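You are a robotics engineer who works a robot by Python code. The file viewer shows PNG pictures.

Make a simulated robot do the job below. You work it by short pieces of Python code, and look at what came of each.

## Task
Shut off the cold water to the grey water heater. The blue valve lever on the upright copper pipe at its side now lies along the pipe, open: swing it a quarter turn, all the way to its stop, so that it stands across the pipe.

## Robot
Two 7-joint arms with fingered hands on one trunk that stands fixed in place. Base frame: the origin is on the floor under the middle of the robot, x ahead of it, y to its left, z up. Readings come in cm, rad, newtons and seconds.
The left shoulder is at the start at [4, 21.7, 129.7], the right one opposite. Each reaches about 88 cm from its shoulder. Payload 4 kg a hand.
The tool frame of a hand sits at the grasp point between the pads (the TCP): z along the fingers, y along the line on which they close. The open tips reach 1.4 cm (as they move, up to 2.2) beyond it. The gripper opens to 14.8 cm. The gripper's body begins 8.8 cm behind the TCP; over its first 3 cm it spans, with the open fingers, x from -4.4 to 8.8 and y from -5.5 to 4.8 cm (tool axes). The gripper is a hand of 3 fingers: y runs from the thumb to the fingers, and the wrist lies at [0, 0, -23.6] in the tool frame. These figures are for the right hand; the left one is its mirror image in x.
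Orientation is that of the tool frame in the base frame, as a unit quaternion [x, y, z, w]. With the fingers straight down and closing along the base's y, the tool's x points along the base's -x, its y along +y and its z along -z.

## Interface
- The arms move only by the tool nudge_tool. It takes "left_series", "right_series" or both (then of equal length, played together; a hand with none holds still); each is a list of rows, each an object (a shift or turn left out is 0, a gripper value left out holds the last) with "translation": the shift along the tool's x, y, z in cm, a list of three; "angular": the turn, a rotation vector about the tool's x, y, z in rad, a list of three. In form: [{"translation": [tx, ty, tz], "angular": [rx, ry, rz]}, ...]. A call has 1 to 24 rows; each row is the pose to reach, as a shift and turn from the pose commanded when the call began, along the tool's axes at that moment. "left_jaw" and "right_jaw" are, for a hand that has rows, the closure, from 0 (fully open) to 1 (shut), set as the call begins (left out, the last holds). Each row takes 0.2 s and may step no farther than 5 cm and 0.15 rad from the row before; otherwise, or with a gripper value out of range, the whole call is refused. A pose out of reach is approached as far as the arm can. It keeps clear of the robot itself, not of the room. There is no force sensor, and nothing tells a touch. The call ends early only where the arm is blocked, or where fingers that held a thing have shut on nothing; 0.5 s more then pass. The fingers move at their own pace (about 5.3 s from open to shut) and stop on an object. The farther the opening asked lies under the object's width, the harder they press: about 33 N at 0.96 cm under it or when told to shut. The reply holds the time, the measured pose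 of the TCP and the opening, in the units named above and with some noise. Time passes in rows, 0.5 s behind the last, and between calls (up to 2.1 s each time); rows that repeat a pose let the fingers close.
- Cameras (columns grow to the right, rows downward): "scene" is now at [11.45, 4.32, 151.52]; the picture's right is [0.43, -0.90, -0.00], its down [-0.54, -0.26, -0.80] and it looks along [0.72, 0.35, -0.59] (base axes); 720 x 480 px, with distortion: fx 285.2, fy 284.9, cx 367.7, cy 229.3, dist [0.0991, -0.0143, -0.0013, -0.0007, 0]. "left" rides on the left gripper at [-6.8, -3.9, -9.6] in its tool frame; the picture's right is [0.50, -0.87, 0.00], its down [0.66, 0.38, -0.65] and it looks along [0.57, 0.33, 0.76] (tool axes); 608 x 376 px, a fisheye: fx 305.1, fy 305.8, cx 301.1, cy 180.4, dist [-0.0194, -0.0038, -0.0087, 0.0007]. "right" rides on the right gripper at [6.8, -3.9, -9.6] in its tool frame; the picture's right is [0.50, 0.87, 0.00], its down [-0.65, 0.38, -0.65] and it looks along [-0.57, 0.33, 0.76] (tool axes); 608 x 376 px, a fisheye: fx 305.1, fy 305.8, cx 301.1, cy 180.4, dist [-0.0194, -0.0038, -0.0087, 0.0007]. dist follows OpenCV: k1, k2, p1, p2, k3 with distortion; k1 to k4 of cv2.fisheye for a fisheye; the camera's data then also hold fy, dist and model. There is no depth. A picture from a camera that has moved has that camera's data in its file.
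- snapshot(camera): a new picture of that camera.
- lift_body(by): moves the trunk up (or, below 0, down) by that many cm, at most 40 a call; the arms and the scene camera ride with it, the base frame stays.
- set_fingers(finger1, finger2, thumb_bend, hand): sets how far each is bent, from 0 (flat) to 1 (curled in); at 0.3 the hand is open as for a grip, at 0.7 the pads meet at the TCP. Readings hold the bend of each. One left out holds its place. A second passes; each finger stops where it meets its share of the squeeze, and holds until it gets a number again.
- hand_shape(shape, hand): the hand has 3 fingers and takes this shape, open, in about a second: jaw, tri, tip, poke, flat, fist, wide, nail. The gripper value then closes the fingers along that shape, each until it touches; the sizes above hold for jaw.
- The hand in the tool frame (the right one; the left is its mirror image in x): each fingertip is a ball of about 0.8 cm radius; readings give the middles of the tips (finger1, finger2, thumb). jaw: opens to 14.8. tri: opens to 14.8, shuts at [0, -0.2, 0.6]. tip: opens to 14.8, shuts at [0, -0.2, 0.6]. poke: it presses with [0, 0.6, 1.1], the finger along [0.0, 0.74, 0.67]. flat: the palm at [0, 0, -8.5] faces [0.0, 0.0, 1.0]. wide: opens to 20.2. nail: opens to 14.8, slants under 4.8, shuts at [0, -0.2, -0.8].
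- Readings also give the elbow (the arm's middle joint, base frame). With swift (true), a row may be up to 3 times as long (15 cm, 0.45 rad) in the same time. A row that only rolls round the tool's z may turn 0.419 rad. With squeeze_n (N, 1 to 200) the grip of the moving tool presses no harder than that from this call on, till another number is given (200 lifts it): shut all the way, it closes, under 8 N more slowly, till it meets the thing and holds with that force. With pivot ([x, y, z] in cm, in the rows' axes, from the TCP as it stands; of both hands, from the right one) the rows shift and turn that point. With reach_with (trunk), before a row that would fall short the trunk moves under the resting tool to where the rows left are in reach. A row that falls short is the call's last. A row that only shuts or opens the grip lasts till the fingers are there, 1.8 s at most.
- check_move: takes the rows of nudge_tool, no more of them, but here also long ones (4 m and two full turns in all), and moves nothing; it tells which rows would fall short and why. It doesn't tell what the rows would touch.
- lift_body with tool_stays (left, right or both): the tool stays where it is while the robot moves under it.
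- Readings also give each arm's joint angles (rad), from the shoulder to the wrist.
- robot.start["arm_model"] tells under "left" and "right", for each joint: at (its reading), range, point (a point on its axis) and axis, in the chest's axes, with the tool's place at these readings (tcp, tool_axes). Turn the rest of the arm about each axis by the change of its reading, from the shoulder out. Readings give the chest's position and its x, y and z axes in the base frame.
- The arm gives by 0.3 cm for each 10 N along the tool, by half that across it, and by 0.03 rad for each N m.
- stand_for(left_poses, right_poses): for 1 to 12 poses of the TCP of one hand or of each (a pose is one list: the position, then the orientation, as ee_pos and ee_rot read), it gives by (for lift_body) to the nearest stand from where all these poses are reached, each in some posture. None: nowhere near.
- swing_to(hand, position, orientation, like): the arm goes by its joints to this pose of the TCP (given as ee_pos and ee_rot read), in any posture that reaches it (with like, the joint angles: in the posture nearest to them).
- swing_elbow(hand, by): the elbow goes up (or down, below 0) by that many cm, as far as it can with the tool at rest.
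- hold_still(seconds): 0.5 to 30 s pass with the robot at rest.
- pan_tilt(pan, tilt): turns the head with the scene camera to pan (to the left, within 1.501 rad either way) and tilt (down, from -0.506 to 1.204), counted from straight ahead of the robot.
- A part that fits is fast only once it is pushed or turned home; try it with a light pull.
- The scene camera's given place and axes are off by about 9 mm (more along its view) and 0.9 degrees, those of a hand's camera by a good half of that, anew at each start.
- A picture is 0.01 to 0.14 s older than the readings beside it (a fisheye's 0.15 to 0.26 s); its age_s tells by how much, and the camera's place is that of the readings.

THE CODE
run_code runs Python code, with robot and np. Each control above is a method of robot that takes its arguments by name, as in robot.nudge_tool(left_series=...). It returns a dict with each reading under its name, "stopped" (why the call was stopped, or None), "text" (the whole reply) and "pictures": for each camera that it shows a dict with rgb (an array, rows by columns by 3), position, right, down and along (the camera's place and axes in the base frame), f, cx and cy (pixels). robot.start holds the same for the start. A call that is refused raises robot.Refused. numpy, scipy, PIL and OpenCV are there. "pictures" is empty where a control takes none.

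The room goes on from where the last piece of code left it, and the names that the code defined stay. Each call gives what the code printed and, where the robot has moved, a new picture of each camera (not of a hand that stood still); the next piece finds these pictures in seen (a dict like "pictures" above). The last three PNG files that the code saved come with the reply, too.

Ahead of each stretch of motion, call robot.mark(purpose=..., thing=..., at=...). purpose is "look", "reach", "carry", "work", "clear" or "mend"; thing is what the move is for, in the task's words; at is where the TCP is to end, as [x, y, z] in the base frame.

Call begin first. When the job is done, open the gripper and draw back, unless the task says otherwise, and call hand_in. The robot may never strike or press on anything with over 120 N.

Request:
begin()

```text
The code runs in /workdir/runs/start0.
t: 0.0
left_ee_pos: [35.34, 42.61, 125.32]
left_ee_rot: [0.0, 1.0, 0.001, -0.001]
left_gripper_width: 14.79
left_shape: jaw
left_bend: [0.3, 0.3, 0.3]
left_fingertips: [[-7.12, 4.06, 0.69], [7.12, 4.04, 0.64], [-0.05, -8.18, 0.64]]
left_joint angles: [1.899, -0.244, 1.292, 1.941, -1.216, -2.215, 0.569]
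left_elbow: [38.07, 15.56, 142.05]
right_ee_pos: [31.31, -2.01, 137.18]
right_ee_rot: [0.001, 1.0, 0.0, -0.001]
right_gripper_width: 14.82
right_shape: jaw
right_bend: [0.3, 0.3, 0.3]
right_fingertips: [[7.12, 4.06, 0.6], [-7.08, 4.11, 0.64], [-0.02, -8.22, 0.64]]
right_joint angles: [2.073, 0.211, -1.084, 1.789, -1.962, 2.585, 2.361]
right_elbow: [35.15, -26.57, 148.2]
trunk travel left (down, up): [-46.7, 3.9]
chest position: [0.62, 0.1, 129.71]
chest axes: [[1.0, -0.0004, -0.0043], [0.0004, 1.0, -0.0006], [0.0043, 0.0006, 1.0]]
head pan, tilt: [0.449, 0.634]
at 0 s; pictures: scene, right, left
```

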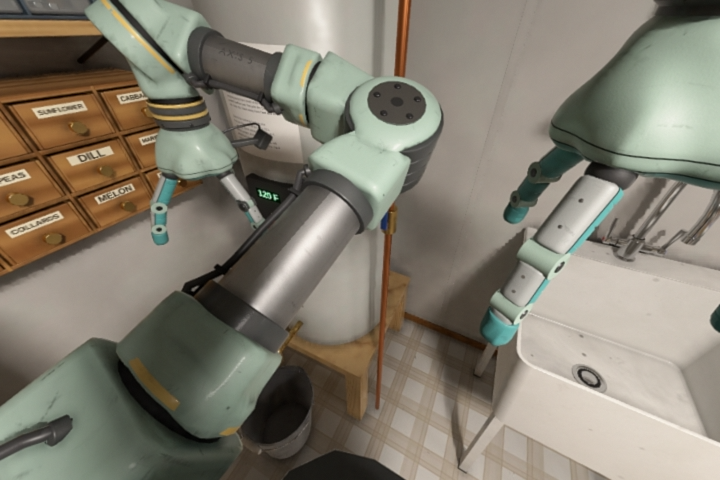

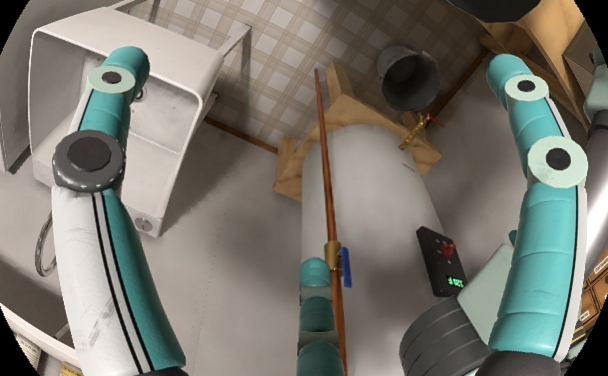

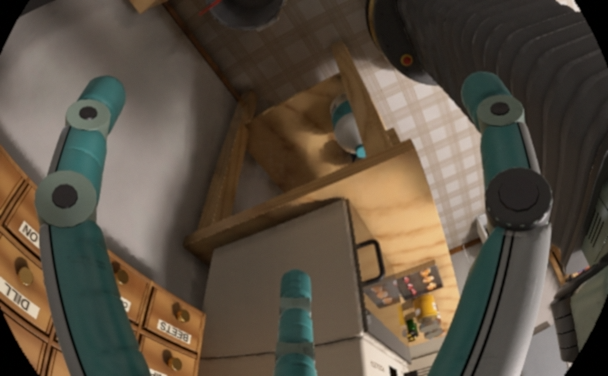

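```python
from PIL import Image
import cv2, json
S=robot.start
print({k:v for k,v in S.items() if k not in('pictures','text')})
for k,p in S['pictures'].items():
    print(k,{a:b for a,b in p.items() if a!='rgb'})
def crop(p,box,s,name):
    im=Image.fromarray(p['rgb']).crop(box); im=im.resize((im.width*s,im.height*s),Image.BICUBIC); im.save(name)
crop(S['pictures']['scene'],(350,180,430,260),10,'a.png')
crop(S['pictures']['right'],(295,220,385,310),10,'b.png')
crop(S['pictures']['scene'],(0,0,720,480),2,'c.png')
```

```text
{'stopped': None, 't': 0.0, 'left_ee_pos': [35.34, 42.61, 125.32], 'left_ee_rot': [0.0, 1.0, 0.001, -0.001], 'left_gripper_width': 14.79, 'left_shape': 'jaw', 'left_bend': [0.3, 0.3, 0.3], 'left_fingertips': [[-7.12, 4.06, 0.69], [7.12, 4.04, 0.64], [-0.05, -8.18, 0.64]], 'left_joint angles': [1.899, -0.244, 1.292, 1.941, -1.216, -2.215, 0.569], 'left_elbow': [38.07, 15.56, 142.05], 'right_ee_pos': [31.31, -2.01, 137.18], 'right_ee_rot': [0.001, 1.0, 0.0, -0.001], 'right_gripper_width': 14.82, 'right_shape': 'jaw', 'right_bend': [0.3, 0.3, 0.3], 'right_fingertips': [[7.12, 4.06, 0.6], [-7.08, 4.11, 0.64], [-0.02, -8.22, 0.64]], 'right_joint angles': [2.073, 0.211, -1.084, 1.789, -1.962, 2.585, 2.361], 'right_elbow': [35.15, -26.57, 148.2], 'trunk travel left (down, up)': [-46.7, 3.9], 'chest position': [0.62, 0.1, 129.71], 'chest axes': [[1.0, -0.0004, -0.0043], [0.0004, 1.0, -0.0006], [0.0043, 0.0006, 1.0]], 'head pan, tilt': [0.449, 0.634], 'arm_model': {'left': {'at': [1.89857, -0.244, 1.29067, 1.94116, -1.21684, -2.21535, 0.56863], 'range': [[-1.15192, 2.96706], [-0.40143, 2.56563], [-2.56563, 2.56563], [0.03491, 2.51327], [-2.86234, 2.86234], [-2.86234, 2.86234], [-3.00197, 3.00197]], 'point': [[3.44, 14.57, 0.11], [3.44, 21.58, 0.11], [13.49,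 18.93, 3.58], [37.33, 15.56, 12.68], [38.17, 24.4, 15.71], [34.17, 42.47, 19.49], [34.21, 42.47, 13.99]], 'axis': [[0.0, -1.0, -0.0006], [-0.3261, -0.0005, 0.9453], [-0.9173, 0.2418, -0.3163], [-0.3765, -0.2688, 0.8866], [0.2114, -0.9567, -0.2002], [0.7254, -0.4681, 0.5047], [-0.0071, -0.0015, 1.0]], 'slides': [False, False, False, False, False, False, False], 'tcp': [34.34, 42.5, -4.08], 'tool_axes': [[-1.0, 0.0015, -0.0071], [0.0015, 1.0, 0.0015], [0.0071, 0.0015, -1.0]]}, 'right': {'at': [2.0738, 0.21031, -1.08315, 1.78896, -1.9621, 2.58483, 2.36161], 'range': [[-1.15192, 2.96706], [-0.40143, 2.56563], [-2.56563, 2.56563], [0.03491, 2.51327], [-2.86234, 2.86234], [-2.86234, 2.86234], [-3.00197, 3.00197]], 'point': [[3.44, -14.71, 0.09], [3.44, -21.73, 0.09], [12.81, -24.02, 5.29], [34.46, -26.77, 18.94], [34.71, -18.92, 24.08], [29.99, -2.14, 31.35], [30.03, -2.14, 25.85]], 'axis': [[0.0, -1.0, -0.0006], [0.4858, 0.0005, -0.8741], [0.8548, -0.2091, 0.475], [-0.5147, -0.4587, 0.7244], [-0.2499, 0.8884, 0.385], [-0.6114, 0.6096, -0.5045], [0.0076, 0.0005, -1.0]], 'slides': [False, False, False, False, False, False, False], 'tcp': [30.16, -2.13, 7.78], 'tool_axes': [[-1.0, 0.0006, -0.0076], [0.0006, 1.0, 0.0005], [0.0076, 0.0005, -1.0]]}}}
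scene {'position': array([ 11.45,   4.32, 151.52]), 'right': array([ 0.434 , -0.9009, -0.0014]), 'down': array([-0.5364, -0.2572, -0.8038]), 'along': array([ 0.7238,  0.3496, -0.5949]), 'f': 285.2, 'cx': 367.7, 'cy': 229.3, 'fy': 284.9, 'dist': array([ 0.0991, -0.0143, -0.0013, -0.0007,  0.    ]), 'model': 'radial', 'age_s': 0.037}
right {'position': array([ 24.57,  -5.91, 146.72]), 'right': array([-0.4991,  0.8665, -0.001 ]), 'down': array([0.6562, 0.3787, 0.6527]), 'along': array([ 0.5659,  0.3252, -0.7576]), 'f': 305.1, 'cx': 301.1, 'cy': 180.4, 'fy': 305.8, 'dist': array([-0.0194, -0.0038, -0.0087,  0.0007]), 'model': 'fisheye', 'age_s': 0.178}
left {'position': array([ 42.3 ,  38.53, 134.81]), 'right': array([-0.5011, -0.8654, -0.0011]), 'down': array([-0.6548,  0.3784,  0.6543]), 'along': array([-0.5658,  0.3287, -0.7562]), 'f': 305.1, 'cx': 301.1, 'cy': 180.4, 'fy': 305.8, 'dist': array([-0.0194, -0.0038, -0.0087,  0.0007]), 'model': 'fisheye', 'age_s': 0.211}
at 0 s; pictures: a.png, b.png, c.png
```

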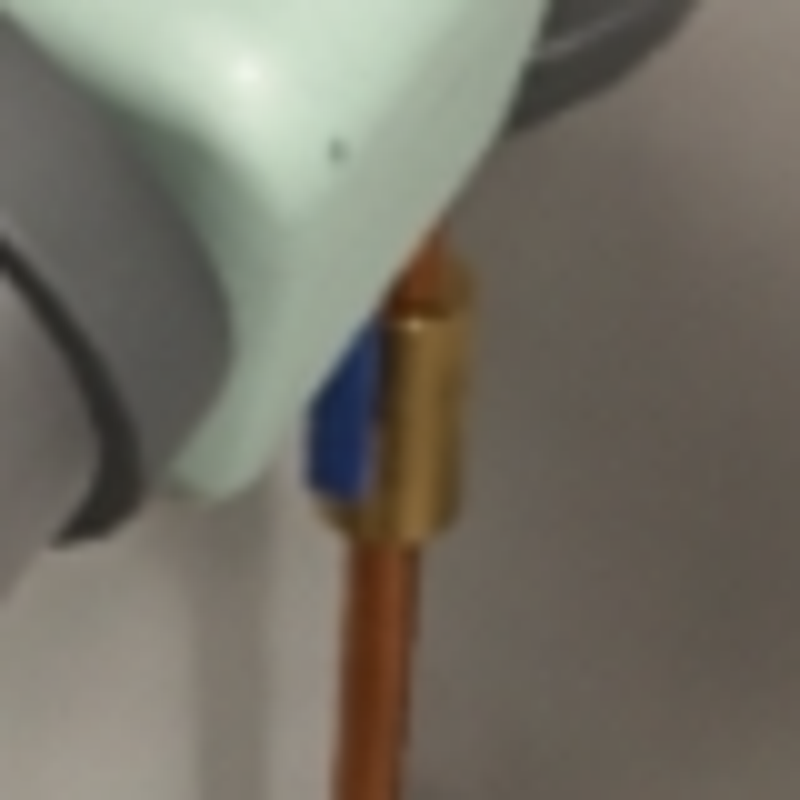

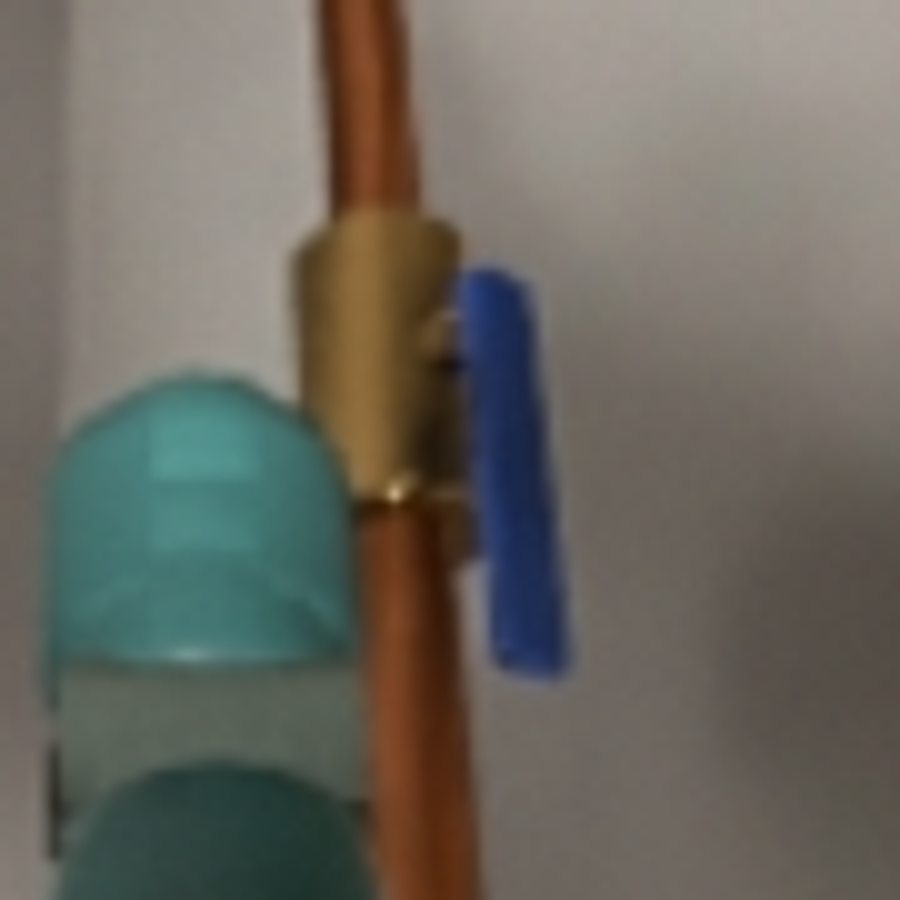

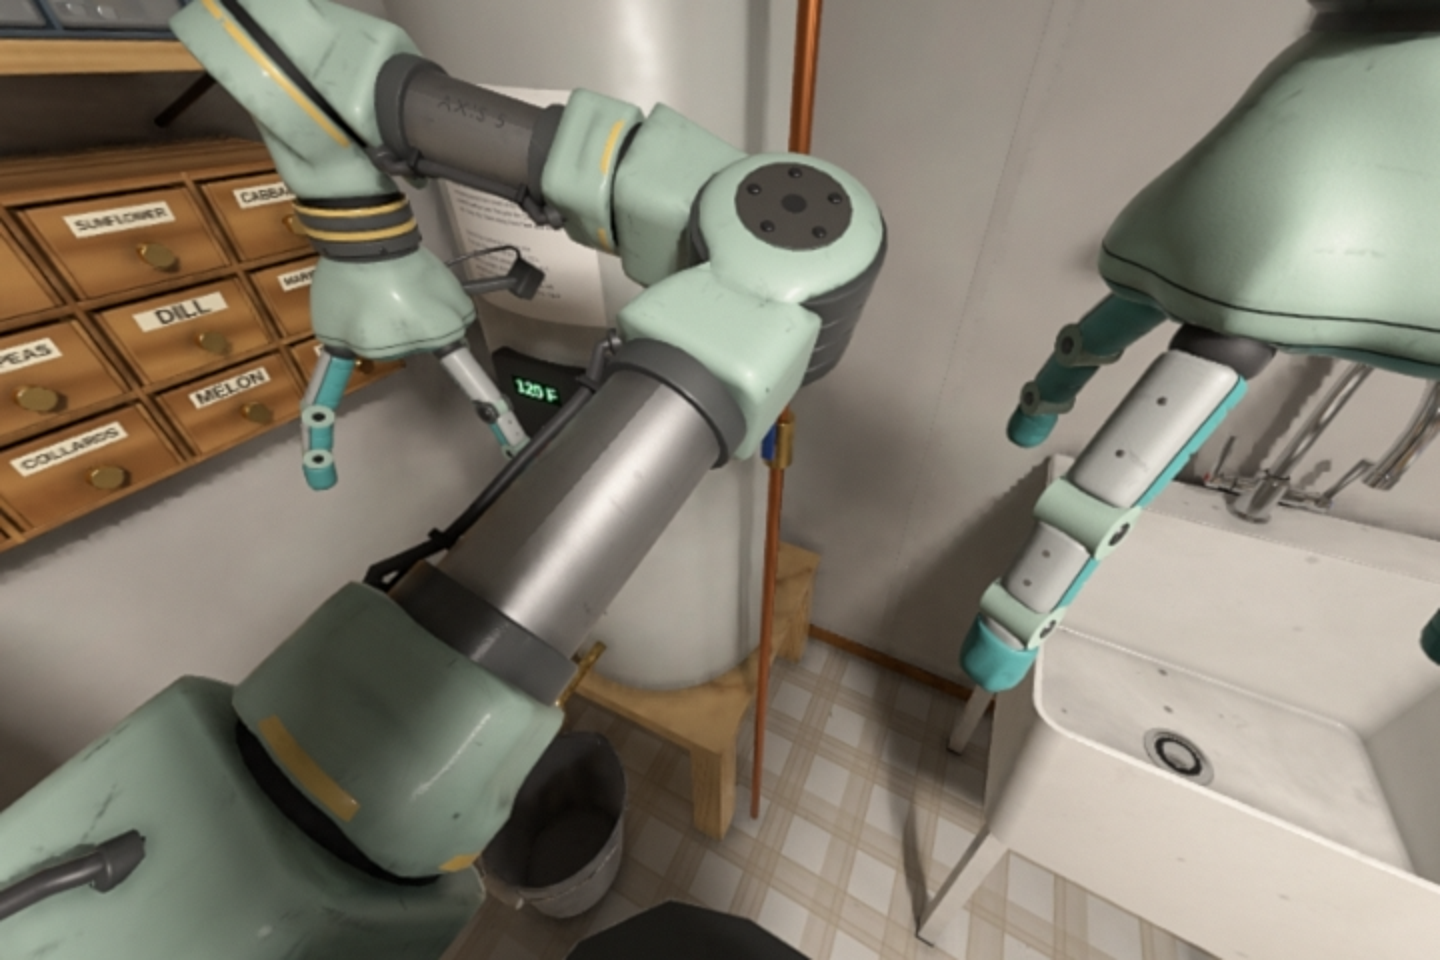

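```python
from scipy.spatial.transform import Rotation as Rot
np.set_printoptions(precision=3,suppress=True)
def KD(p): return np.array([[p['f'],0,p['cx']],[0,p['fy'],p['cy']],[0,0,1.]]),np.array(p['dist'],float)
def RC(p): return np.array([p['right'],p['down'],p['along']]).T
def ray(p,u,v):
    K,D=KD(p); pt=np.array([[[u,v]]],float)
    q=cv2.fisheye.undistortPoints(pt,K,D) if p['model']=='fisheye' else cv2.undistortPoints(pt,K,D)
    d=RC(p)@np.array([q[0,0,0],q[0,0,1],1]); return np.array(p['position'],float),d/np.linalg.norm(d)
def proj(p,X):
    K,D=KD(p); X=np.atleast_2d(np.array(X,float)); c=(X-np.array(p['position']))@RC(p)
    if p['model']=='fisheye': q,_=cv2.fisheye.projectPoints(c.reshape(-1,1,3),np.zeros(3),np.zeros(3),K,D)
    else: q,_=cv2.projectPoints(c.reshape(-1,1,3),np.zeros(3),np.zeros(3),K,D)
    return q.reshape(-1,2)
def tri(rs):
    A=np.zeros((3,3));b=np.zeros(3)
    for o,d in rs:
        M=np.eye(3)-np.outer(d,d);A+=M;b+=M@o
    X=np.linalg.solve(A,b)
    return X,[np.linalg.norm(np.cross(X-o,d)) for o,d in rs]
def atz(r,z): o,d=r; return o+d*(z-o[2])/d[2]
sc=S['pictures']['scene'];rc=S['pictures']['right'];lc=S['pictures']['left']
print('pipe foot',atz(ray(sc,377.5,408.5),0),atz(ray(rc,316.5,69),0),tri([ray(sc,377.5,408.5),ray(rc,316.5,69)]))
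print('valve center',tri([ray(sc,388.8,220.5),ray(rc,333.5,257.5)]))
print('lever bottom',tri([ray(sc,383.3,229.3),ray(rc,344,246.5)]))
for v in [(403,20),(401,70),(386,270),(381,350)]: print(ray(sc,*v))
for v in [(322,125),(330,220),(340,340)]: print(ray(rc,*v))
crop(rc,(0,0,608,376),2,'c.png')
```

```text
pipe foot [68.945 27.053  0.   ] [66.545 27.03   0.   ] (array([62.735, 24.237, 15.02 ]), [np.float64(0.7139131623156202), np.float64(0.7139131623156305)])
valve center (array([ 64.155,  24.167, 112.57 ]), [np.float64(0.037049225775536605), np.float64(0.03704922577551656)])
lever bottom (array([ 60.355,  23.96 , 112.498]), [np.float64(0.08065574241150021), np.float64(0.08065574241148335)])
(array([ 11.45,   4.32, 151.52]), array([ 0.938,  0.345, -0.026]))
(array([ 11.45,   4.32, 151.52]), array([ 0.931,  0.338, -0.139]))
(array([ 11.45,   4.32, 151.52]), array([ 0.667,  0.252, -0.701]))
(array([ 11.45,   4.32, 151.52]), array([ 0.479,  0.185, -0.858]))
(array([ 24.57,  -5.91, 146.72]), array([ 0.403,  0.31 , -0.861]))
(array([ 24.57,  -5.91, 146.72]), array([ 0.596,  0.452, -0.664]))
(array([ 24.57,  -5.91, 146.72]), array([ 0.752,  0.574, -0.323]))
at 0 s; pictures: c.png
```

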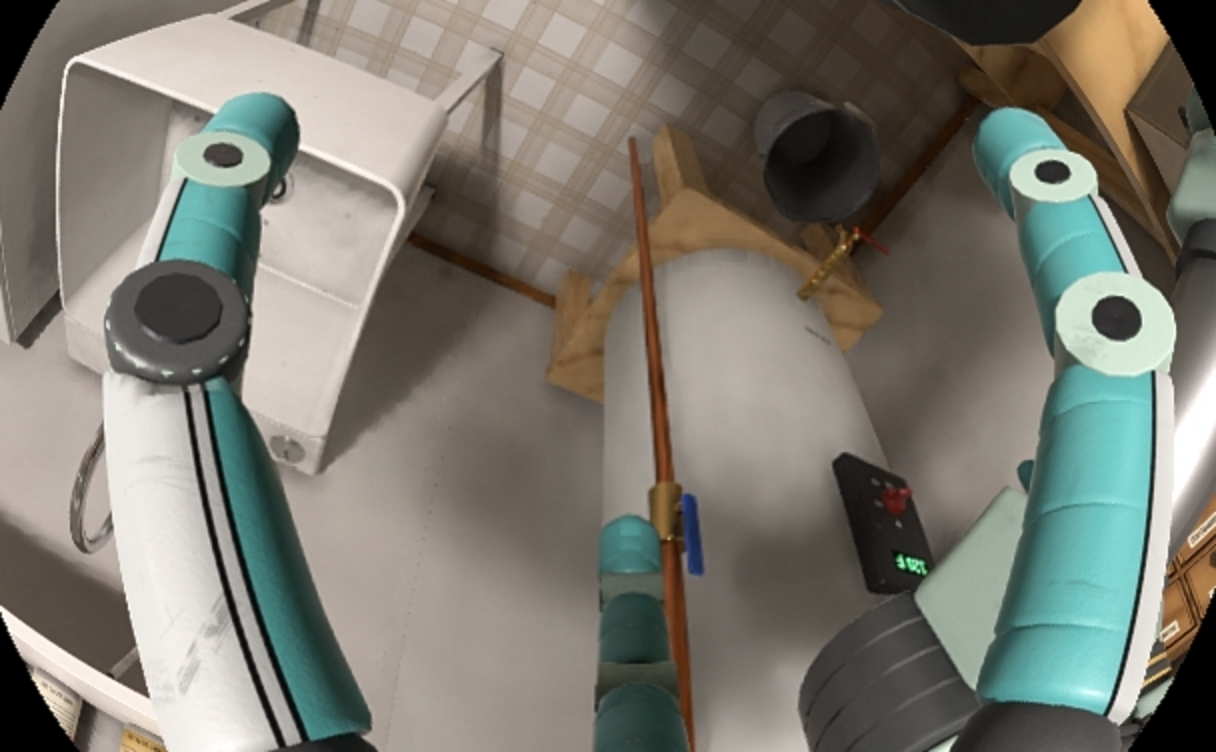

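```python
def snap(cam,n=6):
    ps=[]
    for i in range(n):
        r=robot.snapshot(camera=cam); ps.append(r['pictures'][cam])
    p=dict(ps[-1]); p['rgb']=np.clip(np.mean([q['rgb'].astype(float) for q in ps],0)+.5,0,255).astype(np.uint8)
    for k in('position','right','down','along'): p[k]=np.mean([q[k] for q in ps],0)
    p['t']=r.get('t')
    return p
rc0=snap('right',4); sc0=snap('scene',4)
print(rc0['t'],sc0['t'])
def cropg(p,box,s,name,g=0.7):
    a=(255*(p['rgb']/255.)**g).astype(np.uint8)
    im=Image.fromarray(a).crop(box); im=im.resize((im.width*s,im.height*s),Image.LANCZOS); im.save(name)
cropg(rc0,(310,230,370,300),14,'a.png'); cropg(sc0,(365,195,415,245),16,'b.png')
```

```text
None None
at 0 s; pictures: a.png, b.png
```

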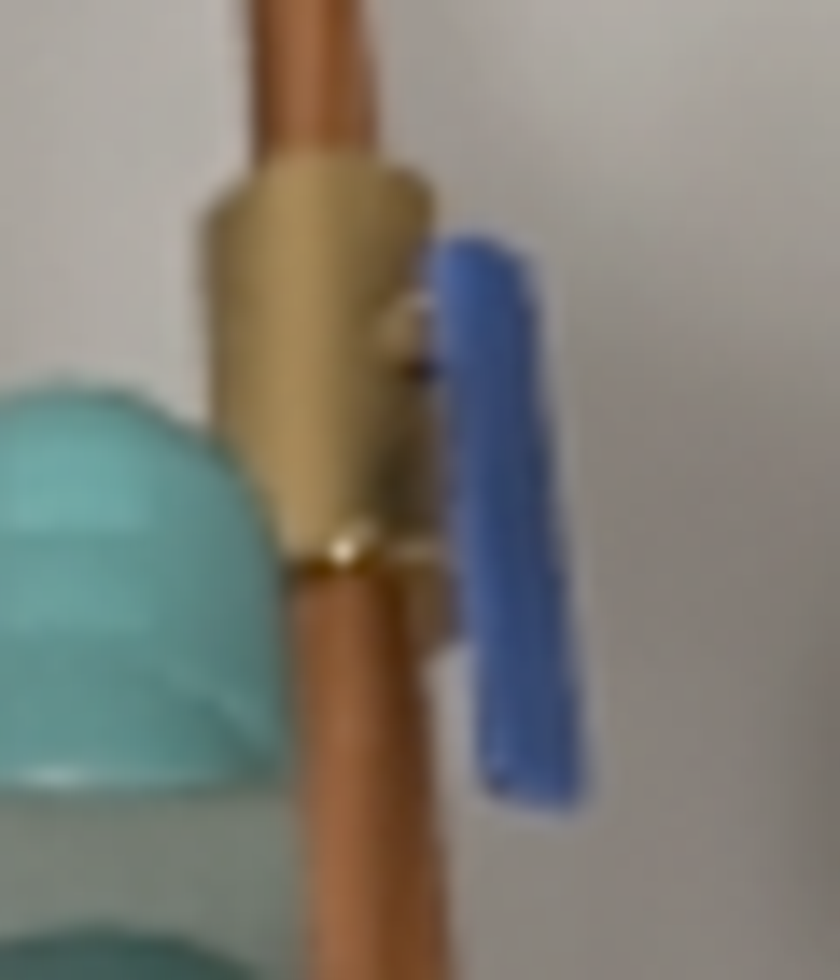

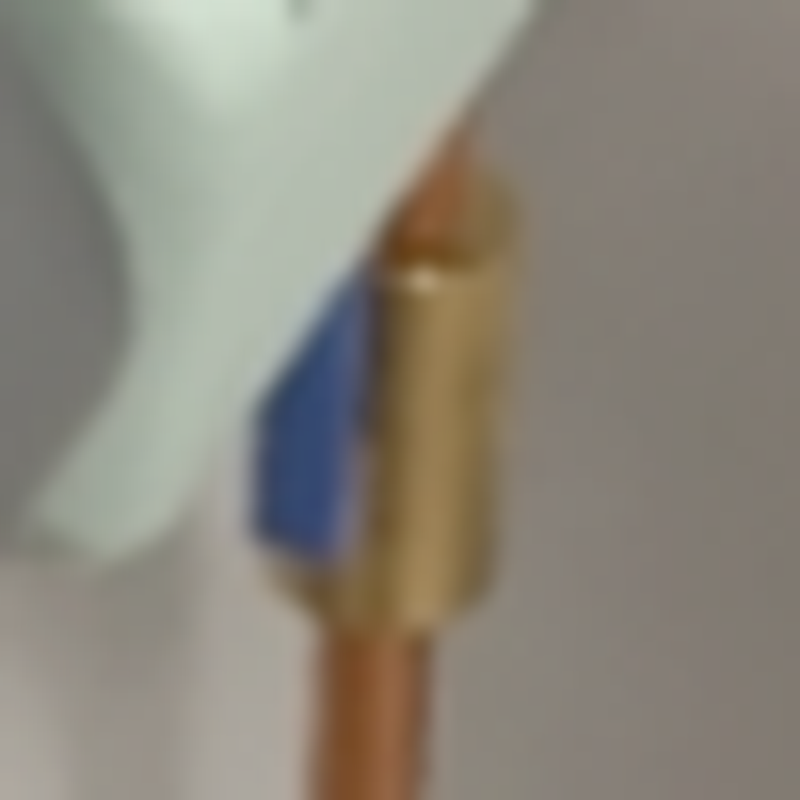

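```python
def atx(r,x): o,d=r; return o+d*(x-o[0])/d[0]
print('lever top',atx(ray(rc0,347.5,286.3),60.4),'bottom',atx(ray(rc0,344.5,246.8),60.4))
AM=S['arm_model']; CH=np.array(S['chest position']); CA=np.array(S['chest axes']).T
def fk(h,q,ch=None,pts=False):
    m=AM[h]; R=np.eye(3); t=np.zeros(3); P=[]
    ch=CH if ch is None else ch
    for i in range(7):
        a=np.array(m['axis'][i]);a=a/np.linalg.norm(a);p=np.array(m['point'][i])
        P.append(ch+CA@(R@p+t))
        Ri=Rot.from_rotvec(a*(q[i]-m['at'][i])).as_matrix()
        t=R@(p-Ri@p)+t; R=R@Ri
    pos=ch+CA@(R@np.array(m['tcp'])+t); Rt=CA@R@np.array(m['tool_axes']).T
    return (pos,Rt,np.array(P)) if pts else (pos,Rt)
for h in('left','right'): print(fk(h,S[h+'_joint angles'],pts=True))
from scipy.optimize import least_squares
def ik(h,pos,R,q0,w=0.02,ch=None):
    lo,hi=np.array(AM[h]['range']).T
    def f(q):
        p,Rt=fk(h,q,ch); return np.r_[(p-pos),20*Rot.from_matrix(Rt@R.T).as_rotvec(),w*(q-q0)]
    s=least_squares(f,np.clip(q0,lo+1e-3,hi-1e-3),bounds=(lo,hi)); return s.x,np.linalg.norm(s.fun[:6])
RA=np.array([[0,0,1],[0,-1,0],[1,0,0.]]).T  # x up, thumb left
RB=np.array([[0,0,-1],[0,1,0],[1,0,0.]]).T  # x down, thumb right
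def pose(r,h): return np.array(r[h+'_ee_pos']),Rot.from_quat(r[h+'_ee_rot']).as_matrix()
def row(p0,R0,p,R): return {'translation':(R0.T@(np.array(p)-p0)).tolist(),'angular':Rot.from_matrix(R0.T@R).as_rotvec().tolist()}
piv=np.array([60.4,24,112.9])
def arc(R,p,ang,piv=piv,ax=np.array([1.,0,0])):
    Q=Rot.from_rotvec(ax*ang).as_matrix(); return piv+Q@(np.array(p)-piv),Q@R
for h in('right','left'):
  p0,R0=pose(S,h)
  for nm,R in(('A',RA),('B',RB)):
    g=np.array([59.4,24,119.3])
    rows=[row(p0,R0,g-[10,0,0],R),row(p0,R0,g,R)]+[row(p0,R0,*arc(R,g,a)) for a in(.5,1,1.6)]
    try:
        r=robot.check_move(**{h+'_series':rows}); print(h,nm,r['text'])
    except robot.Refused as e: print(h,nm,'ref',e)
```

```text
lever top [ 60.4    23.84  121.059] bottom [ 60.4    24.123 112.381]
(array([ 34.995,  42.577, 125.436]), array([[-1.   ,  0.002,  0.004],
       [ 0.002,  1.   ,  0.   ],
       [-0.004,  0.   , -1.   ]]), array([[  4.066,  14.669, 129.796],
       [  4.069,  21.679, 129.792],
       [ 14.131,  19.027, 133.225],
       [ 38.007,  15.654, 142.231],
       [ 38.868,  24.498, 145.242],
       [ 34.902,  42.579, 149.007],
       [ 34.924,  42.571, 143.507]]))
(array([ 30.835,  -2.065, 137.327]), array([[-1.   ,  0.001,  0.002],
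       [ 0.001,  1.   , -0.001],
       [-0.002, -0.001, -1.   ]]), array([[  4.055, -14.611, 129.794],
       [  4.052, -21.631, 129.798],
       [ 13.446, -23.929, 134.951],
       [ 35.164, -26.696, 148.489],
       [ 35.452, -18.841, 153.62 ],
       [ 30.793,  -2.048, 160.898],
       [ 30.803,  -2.054, 155.398]]))
right A right hand would fall short: row 1, 2, 3, 4, 5 (row 1: the arm would meet the other arm; short by 23.7 cm and 2.042 rad; another posture of the arm reaches the last pose; with reach_with the robot looks for a place from which the rows are in reach)
right fingertips at the last pose, as now bent (base frame): [[59.9, 10.6, 108.5], [59.9, 24.8, 108.9], [59.9, 17.4, 121.0]]
right B right hand would fall short: row 1, 2, 3, 4, 5 (row 1: the arm would meet the other arm; short by 24.3 cm and 1.047 rad; another posture of the arm reaches the last pose; with reach_with the robot looks for a place from which the rows are in reach)
right fingertips at the last pose, as now bent (base frame): [[59.9, 24.6, 117.1], [59.9, 10.4, 116.7], [59.9, 17.8, 104.6]]
left A left hand would fall short: row 1, 2, 3 (row 1: joint 4 at its end (1 is at the shoulder); short by 11.3 cm and 1.501 rad; another posture of the arm reaches the last pose; with reach_with the robot looks for a place from which the rows are in reach)
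left fingertips at the last pose, as now bent (base frame): [[59.9, 24.7, 108.8], [59.9, 10.5, 108.4], [59.9, 17.3, 120.9]]
left B left hand would fall short: row 1, 2, 3, 4, 5 (row 1: joint 4 at its end (1 is at the shoulder); short by 12.4 cm and 0.82 rad; another posture of the arm reaches the last pose; with reach_with the robot looks for a place from which the rows are in reach)
left fingertips at the last pose, as now bent (base frame): [[59.9, 10.3, 116.6], [59.9, 24.5, 117.0], [59.9, 17.7, 104.5]]
at 0 s; pictures: scene
```

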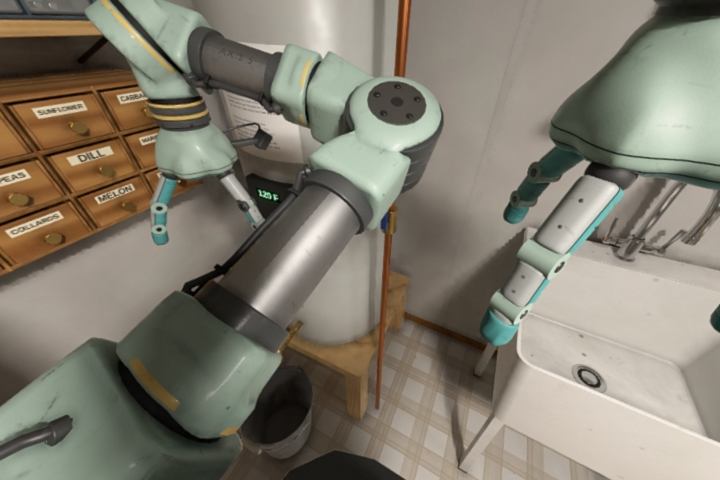

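```python
rs=[ray(rc,302,200),ray(rc,437,218),ray(sc,397,30),ray(sc,196,10)]
def f(x): return [abs((x[0]-o[0])*d[1]-(x[1]-o[1])*d[0])/np.linalg.norm(d[:2])-x[2] for o,d in rs]
s=least_squares(f,[80,50,25]);print('heater',s.x,s.fun)
print('display',tri([ray(sc,268,195),ray(rc,455,282)]))
rng=np.random.default_rng(0)
g=np.array([59.4,24,119.0])
for h in('right','left'):
  lo,hi=np.array(AM[h]['range']).T
  for nm,R in(('A',RA),('B',RB)):
    sols=[]
    for i in range(25):
        q,e=ik(h,g,R,rng.uniform(lo,hi))
        if e<0.1: sols.append(q)
    sols.sort(key=lambda q:np.abs(q-S[h+'_joint angles']).sum())
    print(h,nm)
    for q in sols[:8]: print('  ',q,fk(h,q,pts=True)[2][3])
```

```text
heater [82.86  55.31  22.843] [ 0.841  0.654 -0.879 -0.616]
display (array([ 56.566,  53.216, 116.057]), [np.float64(0.13001863416558604), np.float64(0.13001863416555903)])
right A
right B
left A
   [ 1.039  0.95  -1.309  2.267  0.11  -1.507  0.381] [ 24.834  49.674 118.492]
   [ 0.753  0.863 -0.927  2.267  0.107 -1.411  0.097] [ 22.893  47.858 112.389]
   [ 0.614  0.775 -0.72   2.267  0.12  -1.355 -0.093] [ 21.768  45.798 108.636]
   [ 0.483  0.63  -0.494  2.267  0.158 -1.292 -0.354] [ 20.518  42.037 104.151]
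   [ 0.456  0.586 -0.44   2.267  0.172 -1.277 -0.427] [ 20.235  40.815 103.053]
   [ 0.437  0.55  -0.397  2.267  0.184 -1.267 -0.486] [ 20.025  39.768 102.212]
   [ 0.368  0.346 -0.196  2.267  0.267 -1.227 -0.805] [19.263 33.514 98.623]
   [ 0.412 -0.289  0.337  2.267  0.585 -1.307 -1.701] [20.816 12.219 98.607]
left B
   [ 0.462 -0.401  0.451  2.267  0.64  -1.352  1.292] [ 21.702   8.613 100.453]
   [ 0.42  -0.309  0.356  2.267  0.595 -1.314  1.414] [20.958 11.552 98.895]
   [ 1.639  0.902 -2.087  2.267  0.182 -1.704 -2.24 ] [ 28.825  48.694 130.003]
   [ 1.556  0.927 -1.976  2.267  0.166 -1.672 -2.321] [ 28.193  49.218 128.256]
   [ 1.471  0.946 -1.864  2.267  0.151 -1.643 -2.398] [ 27.592  49.589 126.569]
   [ 1.203  0.964 -1.521  2.267  0.121 -1.558 -2.622] [ 25.866  49.963 121.573]
   [ 1.143  0.961 -1.443  2.267  0.116 -1.54  -2.672] [ 25.49   49.903 120.454]
   [-1.14   2.51   0.495  2.267  0.334 -1.901 -1.698] [ 32.731  42.074 140.063]
at 0 s; pictures: none, as the robot has not moved
```

```python
for uv in[(417,231),(422,227),(443,236),(440,296),(467,287)]: print(uv,atx(ray(rc,*uv),56.5),atx(ray(rc,*uv),60))
p0,R0=pose(S,'left')
def path1(end,n=14):
    w0=p0-23.6*R0[:,2]; w1=np.array(end)-23.6*RB[:,2]
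    rv=Rot.from_matrix(R0.T@RB).as_rotvec(); out=[]
    for i in range(1,n+1):
        s=i/n; R=R0@Rot.from_rotvec(rv*s).as_matrix(); w=w0+(w1-w0)*s
        out.append((w+23.6*R[:,2],R))
    return out
g=np.array([59.4,24.6,118.0])
for end in([51,31,118.5],[52,29,118],[53,26,118]):
    P=path1(end,12)+[(np.array([55,24.6,118]),RB),(g,RB)]
    for sg in(1,-1):
        rows=[row(p0,R0,*x) for x in P+[arc(RB,g,a*sg) for a in(.4,.8,1.2,1.62)]]
        r=robot.check_move(left_series=rows); print(end,sg,r['text'])
print({k:v for k,v in r.items() if k!='pictures'})
q=np.array(S['left_joint angles'])
for p,R in path1([52,29,118],12)+[(g,RB)]+[arc(RB,g,a) for a in(.4,.8,1.2,1.62)]:
    q,e=ik('left',p,R,q,w=0.1); print(p,q,round(e,2),fk('left',q,pts=True)[2][3])
```

```text
(417, 231) [ 56.5    43.543 103.914] [60.    48.964 99.222]
(422, 227) [ 56.5    46.277 101.618] [60.    51.997 96.674]
(443, 236) [ 56.5    55.067 101.366] [60.    61.751 96.395]
(440, 296) [ 56.5    45.084 121.001] [ 60.     50.674 118.182]
(467, 287) [ 56.5    58.403 116.415] [ 60.     65.453 113.093]
[51, 31, 118.5] 1 left hand would fall short: row 12, 13, 14, 15, 16, 17, 18 (row 12: joint 3, 4, 6 at its end (1 is at the shoulder); short by 0.3 cm and 0.035 rad; another posture of the arm reaches the last pose; with reach_with the robot looks for a place from which the rows are in reach)
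left fingertips at the last pose, as now bent (base frame): [[59.9, 11.5, 117.0], [59.9, 25.7, 117.7], [59.9, 19.2, 105.1]]
[51, 31, 118.5] -1 left hand would fall short: row 12, 13, 14, 15, 16 (row 12: joint 3, 4, 6 at its end (1 is at the shoulder); short by 0.3 cm and 0.035 rad; another posture of the arm reaches the last pose; with reach_with the robot looks for a place from which the rows are in reach)
left fingertips at the last pose, as now bent (base frame): [[60.0, 35.9, 107.6], [59.9, 21.7, 108.3], [59.9, 29.4, 120.3]]
[52, 29, 118] 1 left hand would fall short: row 13, 14, 15, 16, 17, 18 (row 13: the arm would meet the other arm; short by 3.4 cm and 0.0 rad; another posture of the arm reaches the last pose; with reach_with the robot looks for a place from which the rows are in reach)
left fingertips at the last pose, as now bent (base frame): [[59.9, 11.5, 117.0], [59.9, 25.7, 117.7], [59.9, 19.2, 105.1]]
[52, 29, 118] -1 left hand would fall short: row 13, 14, 15, 16 (row 13: the arm would meet the other arm; short by 3.4 cm and 0.0 rad; another posture of the arm reaches the last pose; with reach_with the robot looks for a place from which the rows are in reach)
left fingertips at the last pose, as now bent (base frame): [[60.0, 35.9, 107.6], [59.9, 21.7, 108.3], [59.9, 29.4, 120.3]]
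[53, 26, 118] 1 left hand would fall short: row 12, 13, 14, 15, 16, 17, 18 (row 12: the arm would meet the other arm; short by 0.9 cm and 0.07 rad; another posture of the arm reaches the last pose; with reach_with the robot looks for a place from which the rows are in reach)
left fingertips at the last pose, as now bent (base frame): [[59.9, 11.5, 117.0], [59.9, 25.7, 117.7], [59.9, 19.2, 105.1]]
[53, 26, 118] -1 left hand would fall short: row 12, 13, 14, 15, 16 (row 12: the arm would meet the other arm; short by 0.9 cm and 0.07 rad; another posture of the arm reaches the last pose; with reach_with the robot looks for a place from which the rows are in reach)
left fingertips at the last pose, as now bent (base frame): [[60.0, 35.9, 107.6], [59.9, 21.7, 108.3], [59.9, 29.4, 120.3]]
{'stopped': None, 'text': 'left hand would fall short: row 12, 13, 14, 15, 16 (row 12: the arm would meet the other arm; short by 0.9 cm and 0.07 rad; another posture of the arm reaches the last pose; with reach_with the robot looks for a place from which the rows are in reach)\nleft fingertips at the last pose, as now bent (base frame): [[60.0, 35.9, 107.6], [59.9, 21.7, 108.3], [59.9, 29.4, 120.3]]', 'left hand would fall short': 'row 12, 13, 14, 15, 16 (row 12: the arm would meet the other arm; short by 0.9 cm and 0.07 rad; another posture of the arm reaches the last pose; with reach_with the robot looks for a place from which the rows are in reach)', 'left fingertips at the last pose, as now bent (base frame)': [[60.0, 35.9, 107.6], [59.9, 21.7, 108.3], [59.9, 29.4, 120.3]]}
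[ 37.842  41.476 122.94 ] [ 1.879 -0.287  1.35   2.015 -1.096 -2.155  0.55 ] 0.0 [ 38.033  14.143 141.303]
[ 40.293  40.343 120.961] [ 1.865 -0.326  1.408  2.095 -0.966 -2.104  0.51 ] 0.0 [ 37.951  12.802 140.563]
[ 42.639  39.208 119.373] [ 1.853 -0.361  1.474  2.169 -0.823 -2.062  0.466] 0.0 [ 37.813  11.581 139.899]
[ 44.831  38.074 118.159] [ 1.845 -0.392  1.548  2.236 -0.667 -2.03   0.417] 0.0 [ 37.639  10.495 139.319]
[ 46.821  36.94  117.297] [ 1.975 -0.401  1.784  2.296 -0.626 -1.808  0.203] 0.0 [ 36.282  10.106 142.876]
[ 48.565  35.805 116.756] [ 2.002 -0.401  1.911  2.349 -0.446 -1.784  0.095] 0.0 [ 36.034  10.009 143.388]
[ 50.022  34.67  116.501] [ 1.999 -0.399  2.014  2.394 -0.226 -1.836  0.029] 0.0 [ 36.175   9.974 143.022]
[ 51.159  33.536 116.493] [ 1.998 -0.385  2.129  2.429  0.006 -1.916 -0.029] 0.0 [ 36.398  10.311 142.77 ]
[ 51.946  32.402 116.688] [ 2.001 -0.354  2.259  2.456  0.248 -2.03  -0.075] 0.0 [ 36.732  11.176 142.662]
[ 52.358  31.267 117.038] [ 2.006 -0.298  2.407  2.472  0.499 -2.189 -0.107] 0.0 [ 37.198  12.855 142.731]
[ 52.38   30.134 117.492] [ 2.006 -0.214  2.566  2.478  0.774 -2.418 -0.1  ] 0.0 [ 37.81   15.523 142.695]
[ 52.  29. 118.] [ 1.896 -0.275  2.566  2.473  1.308 -2.824  0.342] 0.0 [ 38.601  13.337 138.779]
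[ 59.4  24.6 118. ] [ 1.933 -0.401  2.566  2.241  0.841 -2.177 -0.116] 1.27 [ 36.993   8.903 139.568]
[ 59.4    22.567 117.831] [ 1.927 -0.401  2.566  2.233  0.836 -2.225 -0.494] 2.58 [ 37.054   8.903 139.361]
[ 59.4    20.76  116.884] [ 1.896 -0.401  2.566  2.212  0.856 -2.278 -0.868] 3.73 [ 37.327   8.903 138.361]
[ 59.4    19.464 115.307] [ 1.847 -0.401  2.566  2.18   0.895 -2.324 -1.244] 4.52 [ 37.708   8.903 136.718]
[ 59.4    18.877 113.248] [ 1.785 -0.401  2.566  2.138  0.949 -2.355 -1.647] 4.83 [ 38.075   8.902 134.596]
at 0 s; pictures: scene
```

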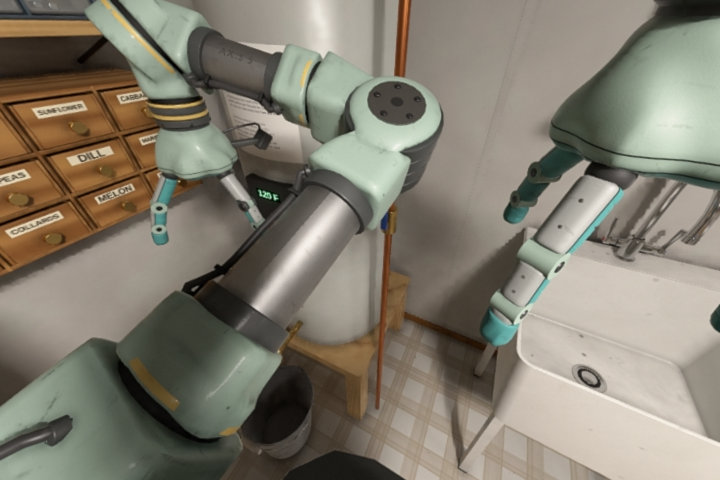

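```python
q0=np.array(S['left_joint angles'])
hp=np.array([[7.1,4.1,.6],[-7.1,4.1,.6],[0,-8.2,.6],[-6.8,-3.9,-9.6],[0,0,-10]])
for end in([51,29,117],[52,28,117.5]):
  for like in([0.42,-0.2,0.36,2.4,0.6,-1.3,1.4],[0.4,0.1,0.1,2.4,0.4,-1.3,1.9]):
    q1,e=ik('left',np.array(end),RB,np.array(like),w=0.1); print(end,q1,e)
    for s in np.linspace(0,1,11):
        p,R,P=fk('left',q0+(q1-q0)*s,pts=True); H=p+hp@R.T
        print('  %.1f'%s,p,'z',R[:,2],'elb',P[3],'box %.1f pipe %.1f'%(np.linalg.norm(H[:,:2]-[56.5,45],axis=1).min(),np.linalg.norm(H[:,:2]-[60,24],axis=1).min()))
crop(lc,(0,0,608,376),2,'c.png')
```

```text
[51, 29, 117] [ 0.215 -0.138  0.448  2.488  0.842 -1.403  1.559] 0.0004150420763836321
  0.0 [ 34.995  42.577 125.436] z [ 0.004  0.    -1.   ] elb [ 38.007  15.654 142.231] box 14.5 pipe 23.4
  0.1 [ 37.762  46.104 122.365] z [ 0.099  0.169 -0.981] elb [ 39.615  15.958 136.611] box 12.8 pipe 23.8
  0.2 [ 40.078  49.595 120.436] z [ 0.186  0.349 -0.919] elb [ 40.293  16.242 130.79 ] box 10.7 pipe 24.8
  0.3 [ 42.213  52.474 119.625] z [ 0.275  0.513 -0.813] elb [ 40.016  16.509 124.919] box 9.5 pipe 25.6
  0.4 [ 44.412  54.181 119.696] z [ 0.377  0.638 -0.672] elb [ 38.786  16.758 119.155] box 8.3 pipe 25.5
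  0.5 [ 46.78   54.261 120.226] z [ 0.496  0.701 -0.512] elb [ 36.628  16.99  113.652] box 6.1 pipe 24.2
  0.6 [ 49.205  52.439 120.719] z [ 0.63   0.691 -0.354] elb [ 33.592  17.206 108.558] box 2.9 pipe 21.8
  0.7 [ 51.343  48.678 120.736] z [ 0.767  0.604 -0.218] elb [ 29.753  17.407 104.013] box 2.4 pipe 18.8
  0.8 [ 52.688  43.192 120.04 ] z [ 0.887  0.447 -0.114] elb [ 25.206  17.594 100.144] box 3.6 pipe 12.7
  0.9 [ 52.706  36.426 118.682] z [ 0.97   0.237 -0.045] elb [20.069 17.77  97.064] box 5.9 pipe 6.7
  1.0 [ 51.  29. 117.] z [1. 0. 0.] elb [14.475 17.934 94.862] box 12.9 pipe 9.0
[51, 29, 117] [ 0.107  0.184  0.199  2.488  0.589 -1.222  1.939] 0.0003038156392248961
  0.0 [ 34.995  42.577 125.436] z [ 0.004  0.    -1.   ] elb [ 38.007  15.654 142.231] box 14.5 pipe 23.4
  0.1 [ 36.426  47.599 122.667] z [ 0.07   0.199 -0.978] elb [ 39.834  17.1   136.321] box 13.3 pipe 25.8
  0.2 [ 37.256  52.604 121.51 ] z [ 0.115  0.42  -0.9  ] elb [ 40.574  18.52  130.135] box 12.9 pipe 28.9
  0.3 [ 38.061  56.81  121.981] z [ 0.158  0.628 -0.762] elb [ 40.188  19.913 123.881] box 13.7 pipe 31.3
  0.4 [ 39.438  59.45  123.676] z [ 0.224  0.789 -0.573] elb [ 38.679  21.278 117.768] box 13.8 pipe 31.9
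  0.5 [ 41.763  59.908 125.807] z [ 0.33   0.873 -0.359] elb [ 36.089  22.616 112.005] box 12.6 pipe 30.5
  0.6 [ 44.976  57.837 127.377] z [ 0.481  0.862 -0.161] elb [ 32.496  23.928 106.785] box 10.4 pipe 27.1
  0.7 [ 48.507  53.228 127.48 ] z [ 0.659  0.752 -0.013] elb [ 28.016  25.215 102.288] box 4.0 pipe 22.6
  0.8 [ 51.385  46.423 125.609] z [0.83  0.555 0.06 ] elb [22.794 26.479 98.667] box 4.8 pipe 16.6
  0.9 [ 52.506  38.065 121.869] z [0.954 0.293 0.057] elb [17.004 27.722 96.049] box 4.9 pipe 7.9
  1.0 [ 51.  29. 117.] z [ 1.  0. -0.] elb [10.84  28.948 94.526] box 12.9 pipe 9.0
[52, 28, 117.5] [ 0.249 -0.171  0.424  2.474  0.801 -1.414  1.548] 0.000374096810148437
  0.0 [ 34.995  42.577 125.436] z [ 0.004  0.    -1.   ] elb [ 38.007  15.654 142.231] box 14.5 pipe 23.4
  0.1 [ 37.791  45.994 122.563] z [ 0.099  0.17  -0.98 ] elb [ 39.571  15.835 136.736] box 12.8 pipe 23.7
  0.2 [ 40.207  49.329 120.792] z [ 0.187  0.349 -0.918] elb [ 40.247  15.996 131.05 ] box 10.6 pipe 24.5
  0.3 [ 42.495  52.023 120.084] z [ 0.278  0.51  -0.814] elb [ 40.012  16.138 125.316] box 9.2 pipe 25.0
  0.4 [ 44.867  53.539 120.191] z [ 0.382  0.631 -0.675] elb [ 38.867  16.26  119.676] box 7.7 pipe 24.7
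  0.5 [ 47.395  53.444 120.704] z [ 0.503  0.692 -0.518] elb [ 36.835  16.365 114.276] box 5.2 pipe 23.2
  0.6 [ 49.943  51.487 121.152] z [ 0.637  0.68  -0.363] elb [ 33.959  16.453 109.254] box 1.8 pipe 20.6
  0.7 [ 52.163  47.643 121.131] z [ 0.772  0.593 -0.228] elb [ 30.306  16.526 104.741] box 3.5 pipe 17.6
  0.8 [ 53.562  42.129 120.432] z [ 0.89   0.438 -0.123] elb [ 25.964  16.584 100.859] box 2.5 pipe 11.5
  0.9 [ 53.631  35.38  119.113] z [ 0.971  0.233 -0.05 ] elb [21.039 16.63  97.715] box 6.0 pipe 5.4
  1.0 [ 52.   28.  117.5] z [1. 0. 0.] elb [15.652 16.665 95.396] box 13.5 pipe 8.5
[52, 28, 117.5] [ 0.149  0.157  0.167  2.474  0.563 -1.251  1.942] 0.00023566396370429177
  0.0 [ 34.995  42.577 125.436] z [ 0.004  0.    -1.   ] elb [ 38.007  15.654 142.231] box 14.5 pipe 23.4
  0.1 [ 36.463  47.493 122.904] z [ 0.071  0.199 -0.977] elb [ 39.793  17.    136.478] box 13.3 pipe 25.6
  0.2 [ 37.414  52.351 121.939] z [ 0.119  0.419 -0.9  ] elb [ 40.551  18.317 130.459] box 12.7 pipe 28.6
  0.3 [ 38.397  56.387 122.528] z [ 0.165  0.625 -0.763] elb [ 40.247  19.605 124.363] box 13.2 pipe 30.7
  0.4 [ 39.964  58.859 124.261] z [ 0.234  0.783 -0.576] elb [ 38.879  20.864 118.381] box 13.1 pipe 31.2
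  0.5 [ 42.446  59.174 126.367] z [ 0.342  0.865 -0.367] elb [ 36.479  22.094 112.704] box 11.8 pipe 29.6
  0.6 [ 45.761  56.998 127.887] z [ 0.491  0.854 -0.171] elb [ 33.113  23.299 107.513] box 9.2 pipe 26.0
  0.7 [ 49.347  52.325 127.953] z [ 0.666  0.746 -0.024] elb [ 28.879  24.478 102.976] box 2.7 pipe 21.5
  0.8 [ 52.26   45.484 126.079] z [0.833 0.551 0.051] elb [23.904 25.636 99.241] box 5.8 pipe 15.5
  0.9 [ 53.429  37.102 122.361] z [0.955 0.292 0.052] elb [18.34  26.776 96.434] box 4.6 pipe 6.6
  1.0 [ 52.   28.  117.5] z [ 1.  0. -0.] elb [12.362 27.9   94.651] box 13.5 pipe 8.5
at 0 s; pictures: c.png
```

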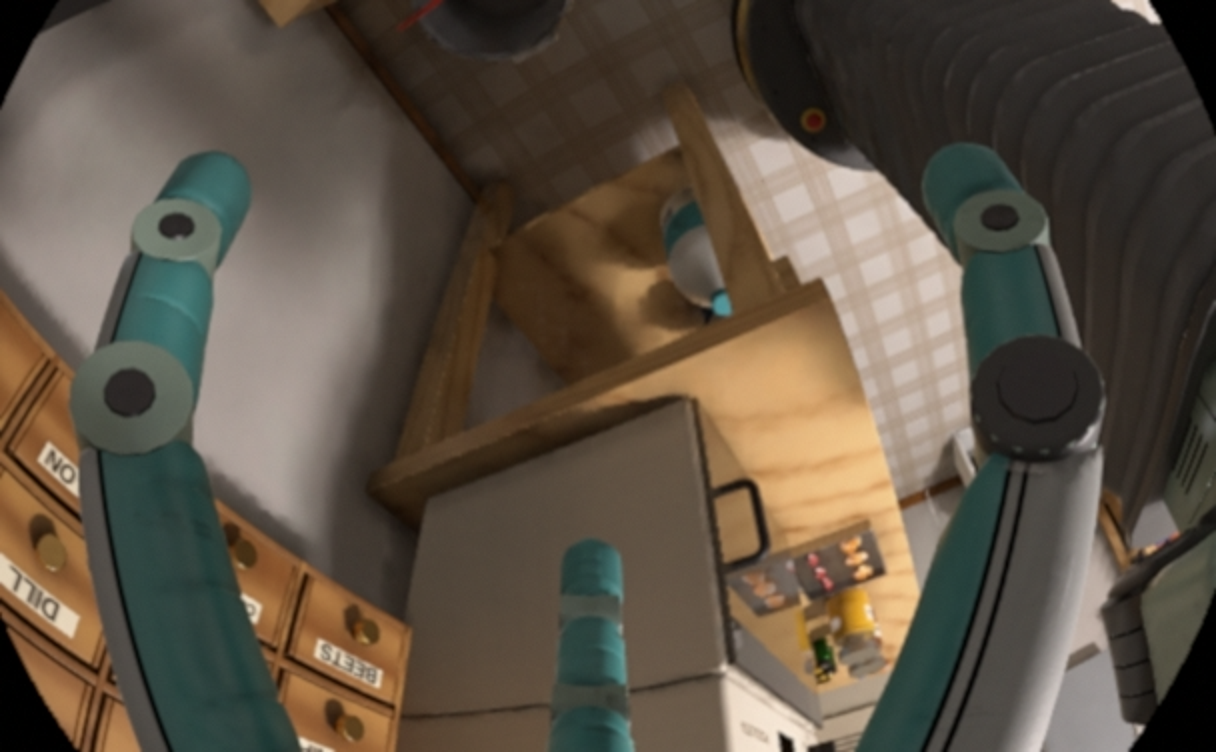

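```python
from scipy.optimize import minimize
lo,hi=np.array(AM['left']['range']).T
def dbox(H,a,b): return np.linalg.norm(np.maximum(0,np.maximum(np.array(a)-H,H-np.array(b))),axis=1).min()
def clear(p,R):
    H=p+hp@R.T
    return min(dbox(H,[54,43,98],[70,62,150]),np.linalg.norm(H[:,:2]-[60,24],axis=1).min())
pre=np.array([52,28,117.5])
qpre,_=ik('left',pre,RB,np.array([0.15,0.1,0.2,2.47,0.6,-1.27,1.88]),w=0.1)
def ev(q1,show=False):
    L=0;c=99;pp=None
    for s in np.linspace(0,1,9):
        p,R,P=fk('left',q0+(q1-q0)*s,pts=True); c=min(c,clear(p,R))
        if pp is not None: L+=np.linalg.norm(p-pp)
        pp=p
        if show: print('  %.2f'%s,p,'z',R[:,2],'elb',P[3],'clr %.1f'%clear(p,R))
    L+=np.linalg.norm(pre-p)
    A=Rot.from_matrix(R0.T@R).magnitude()+Rot.from_matrix(RB.T@R).magnitude()
    return L,A,c,P
for ez in(115,108,102):
    def cost(q1):
        L,A,c,P=ev(q1)
        return L+10*A+3*max(0,8-c)**2+0.5*max(0,P[3][2]-ez)**2+0.5*max(0,21-P[3][1])**2+0.3*max(0,22-(P[5][2]-P[3][2]))**2
    s=minimize(cost,(q0+qpre)/2,bounds=list(zip(lo+.1,hi-.1)),method='L-BFGS-B',options={'maxiter':60})
    print(ez,s.x,ev(s.x,True)[:3],ev(s.x)[3][5])
    globals()['qm%d'%ez]=s.x
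```

```text
0.00 [ 34.995  42.577 125.436] z [ 0.004  0.    -1.   ] elb [ 38.007  15.654 142.231] clr 11.9
  0.12 [ 35.917  43.468 123.926] z [ 0.071  0.046 -0.996] elb [ 39.11   16.199 139.007] clr 11.5
  0.25 [ 36.746  44.521 122.75 ] z [ 0.132  0.11  -0.985] elb [ 39.897  16.727 135.676] clr 11.1
  0.38 [ 37.492  45.612 121.899] z [ 0.187  0.187 -0.964] elb [ 40.358  17.241 132.269] clr 10.8
  0.50 [ 38.185  46.61  121.344] z [ 0.238  0.27  -0.933] elb [ 40.486  17.738 128.819] clr 10.5
  0.62 [ 38.864  47.39  121.03 ] z [ 0.284  0.352 -0.892] elb [ 40.277  18.221 125.358] clr 10.1
  0.75 [ 39.565  47.845 120.883] z [ 0.33   0.428 -0.842] elb [ 39.73   18.69  121.917] clr 9.6
  0.88 [ 40.314  47.888 120.808] z [ 0.377  0.492 -0.785] elb [ 38.845  19.146 118.531] clr 8.8
  1.00 [ 41.115  47.457 120.701] z [ 0.427  0.541 -0.725] elb [ 37.628  19.589 115.232] clr 8.0
115 [ 1.096 -0.108  0.661  2.364  0.188 -2.762  1.393] (np.float64(32.79482783739828), 1.94873250197897, np.float64(7.982867978949656)) [ 31.057  34.709 137.787]
  0.00 [ 34.995  42.577 125.436] z [ 0.004  0.    -1.   ] elb [ 38.007  15.654 142.231] clr 11.9
  0.12 [ 35.689  43.969 123.844] z [ 0.06   0.077 -0.995] elb [ 39.352  16.286 138.087] clr 11.8
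  0.25 [ 36.35   45.434 122.703] z [ 0.11   0.176 -0.978] elb [ 40.178  16.886 133.782] clr 11.1
  0.38 [ 37.043  46.756 121.98 ] z [ 0.154  0.286 -0.946] elb [ 40.465  17.456 129.382] clr 10.7
  0.50 [ 37.848  47.72  121.58 ] z [ 0.197  0.396 -0.897] elb [ 40.203  17.997 124.951] clr 10.4
  0.62 [ 38.831  48.132 121.348] z [ 0.244  0.495 -0.834] elb [ 39.386  18.511 120.557] clr 9.9
  0.75 [ 40.006  47.841 121.082] z [ 0.299  0.573 -0.763] elb [ 38.018  19.001 116.269] clr 9.2
  0.88 [ 41.319  46.749 120.561] z [ 0.365  0.623 -0.692] elb [ 36.11   19.469 112.155] clr 8.2
  1.00 [ 42.636  44.815 119.583] z [ 0.44   0.641 -0.629] elb [ 33.681  19.92  108.285] clr 7.9
108 [ 0.867 -0.081  0.412  2.413  0.272 -2.762  1.858] (np.float64(33.18444264867726), 2.1038049106936043, np.float64(7.939439698066465)) [ 32.261  29.714 134.412]
  0.00 [ 34.995  42.577 125.436] z [ 0.004  0.    -1.   ] elb [ 38.007  15.654 142.231] clr 11.9
  0.12 [ 34.917  44.562 124.414] z [ 0.027  0.122 -0.992] elb [ 39.554  16.378 137.239] clr 11.9
  0.25 [ 35.085  46.269 123.943] z [ 0.042  0.266 -0.963] elb [ 40.348  17.033 132.024] clr 11.5
  0.38 [ 35.653  47.424 123.861] z [ 0.057  0.416 -0.907] elb [ 40.354  17.624 126.692] clr 11.1
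  0.50 [ 36.73   47.774 123.89 ] z [ 0.083  0.556 -0.827] elb [ 39.553  18.16  121.356] clr 10.4
  0.62 [ 38.311  47.121 123.659] z [ 0.131  0.67  -0.731] elb [ 37.935  18.648 116.135] clr 9.5
  0.75 [ 40.229  45.35  122.771] z [ 0.205  0.746 -0.634] elb [ 35.509  19.099 111.152] clr 8.1
  0.88 [ 42.141  42.443 120.895] z [ 0.304  0.775 -0.554] elb [ 32.301  19.525 106.536] clr 7.9
  1.00 [ 43.559  38.478 117.853] z [ 0.417  0.754 -0.508] elb [ 28.358  19.939 102.416] clr 7.9
102 [ 0.643 -0.047 -0.006  2.413  0.136 -2.762  2.275] (np.float64(33.52651433239623), 2.305718006628025, np.float64(7.889535798242191)) [ 33.728  20.711 129.822]
at 0 s; pictures: none, as the robot has not moved
```

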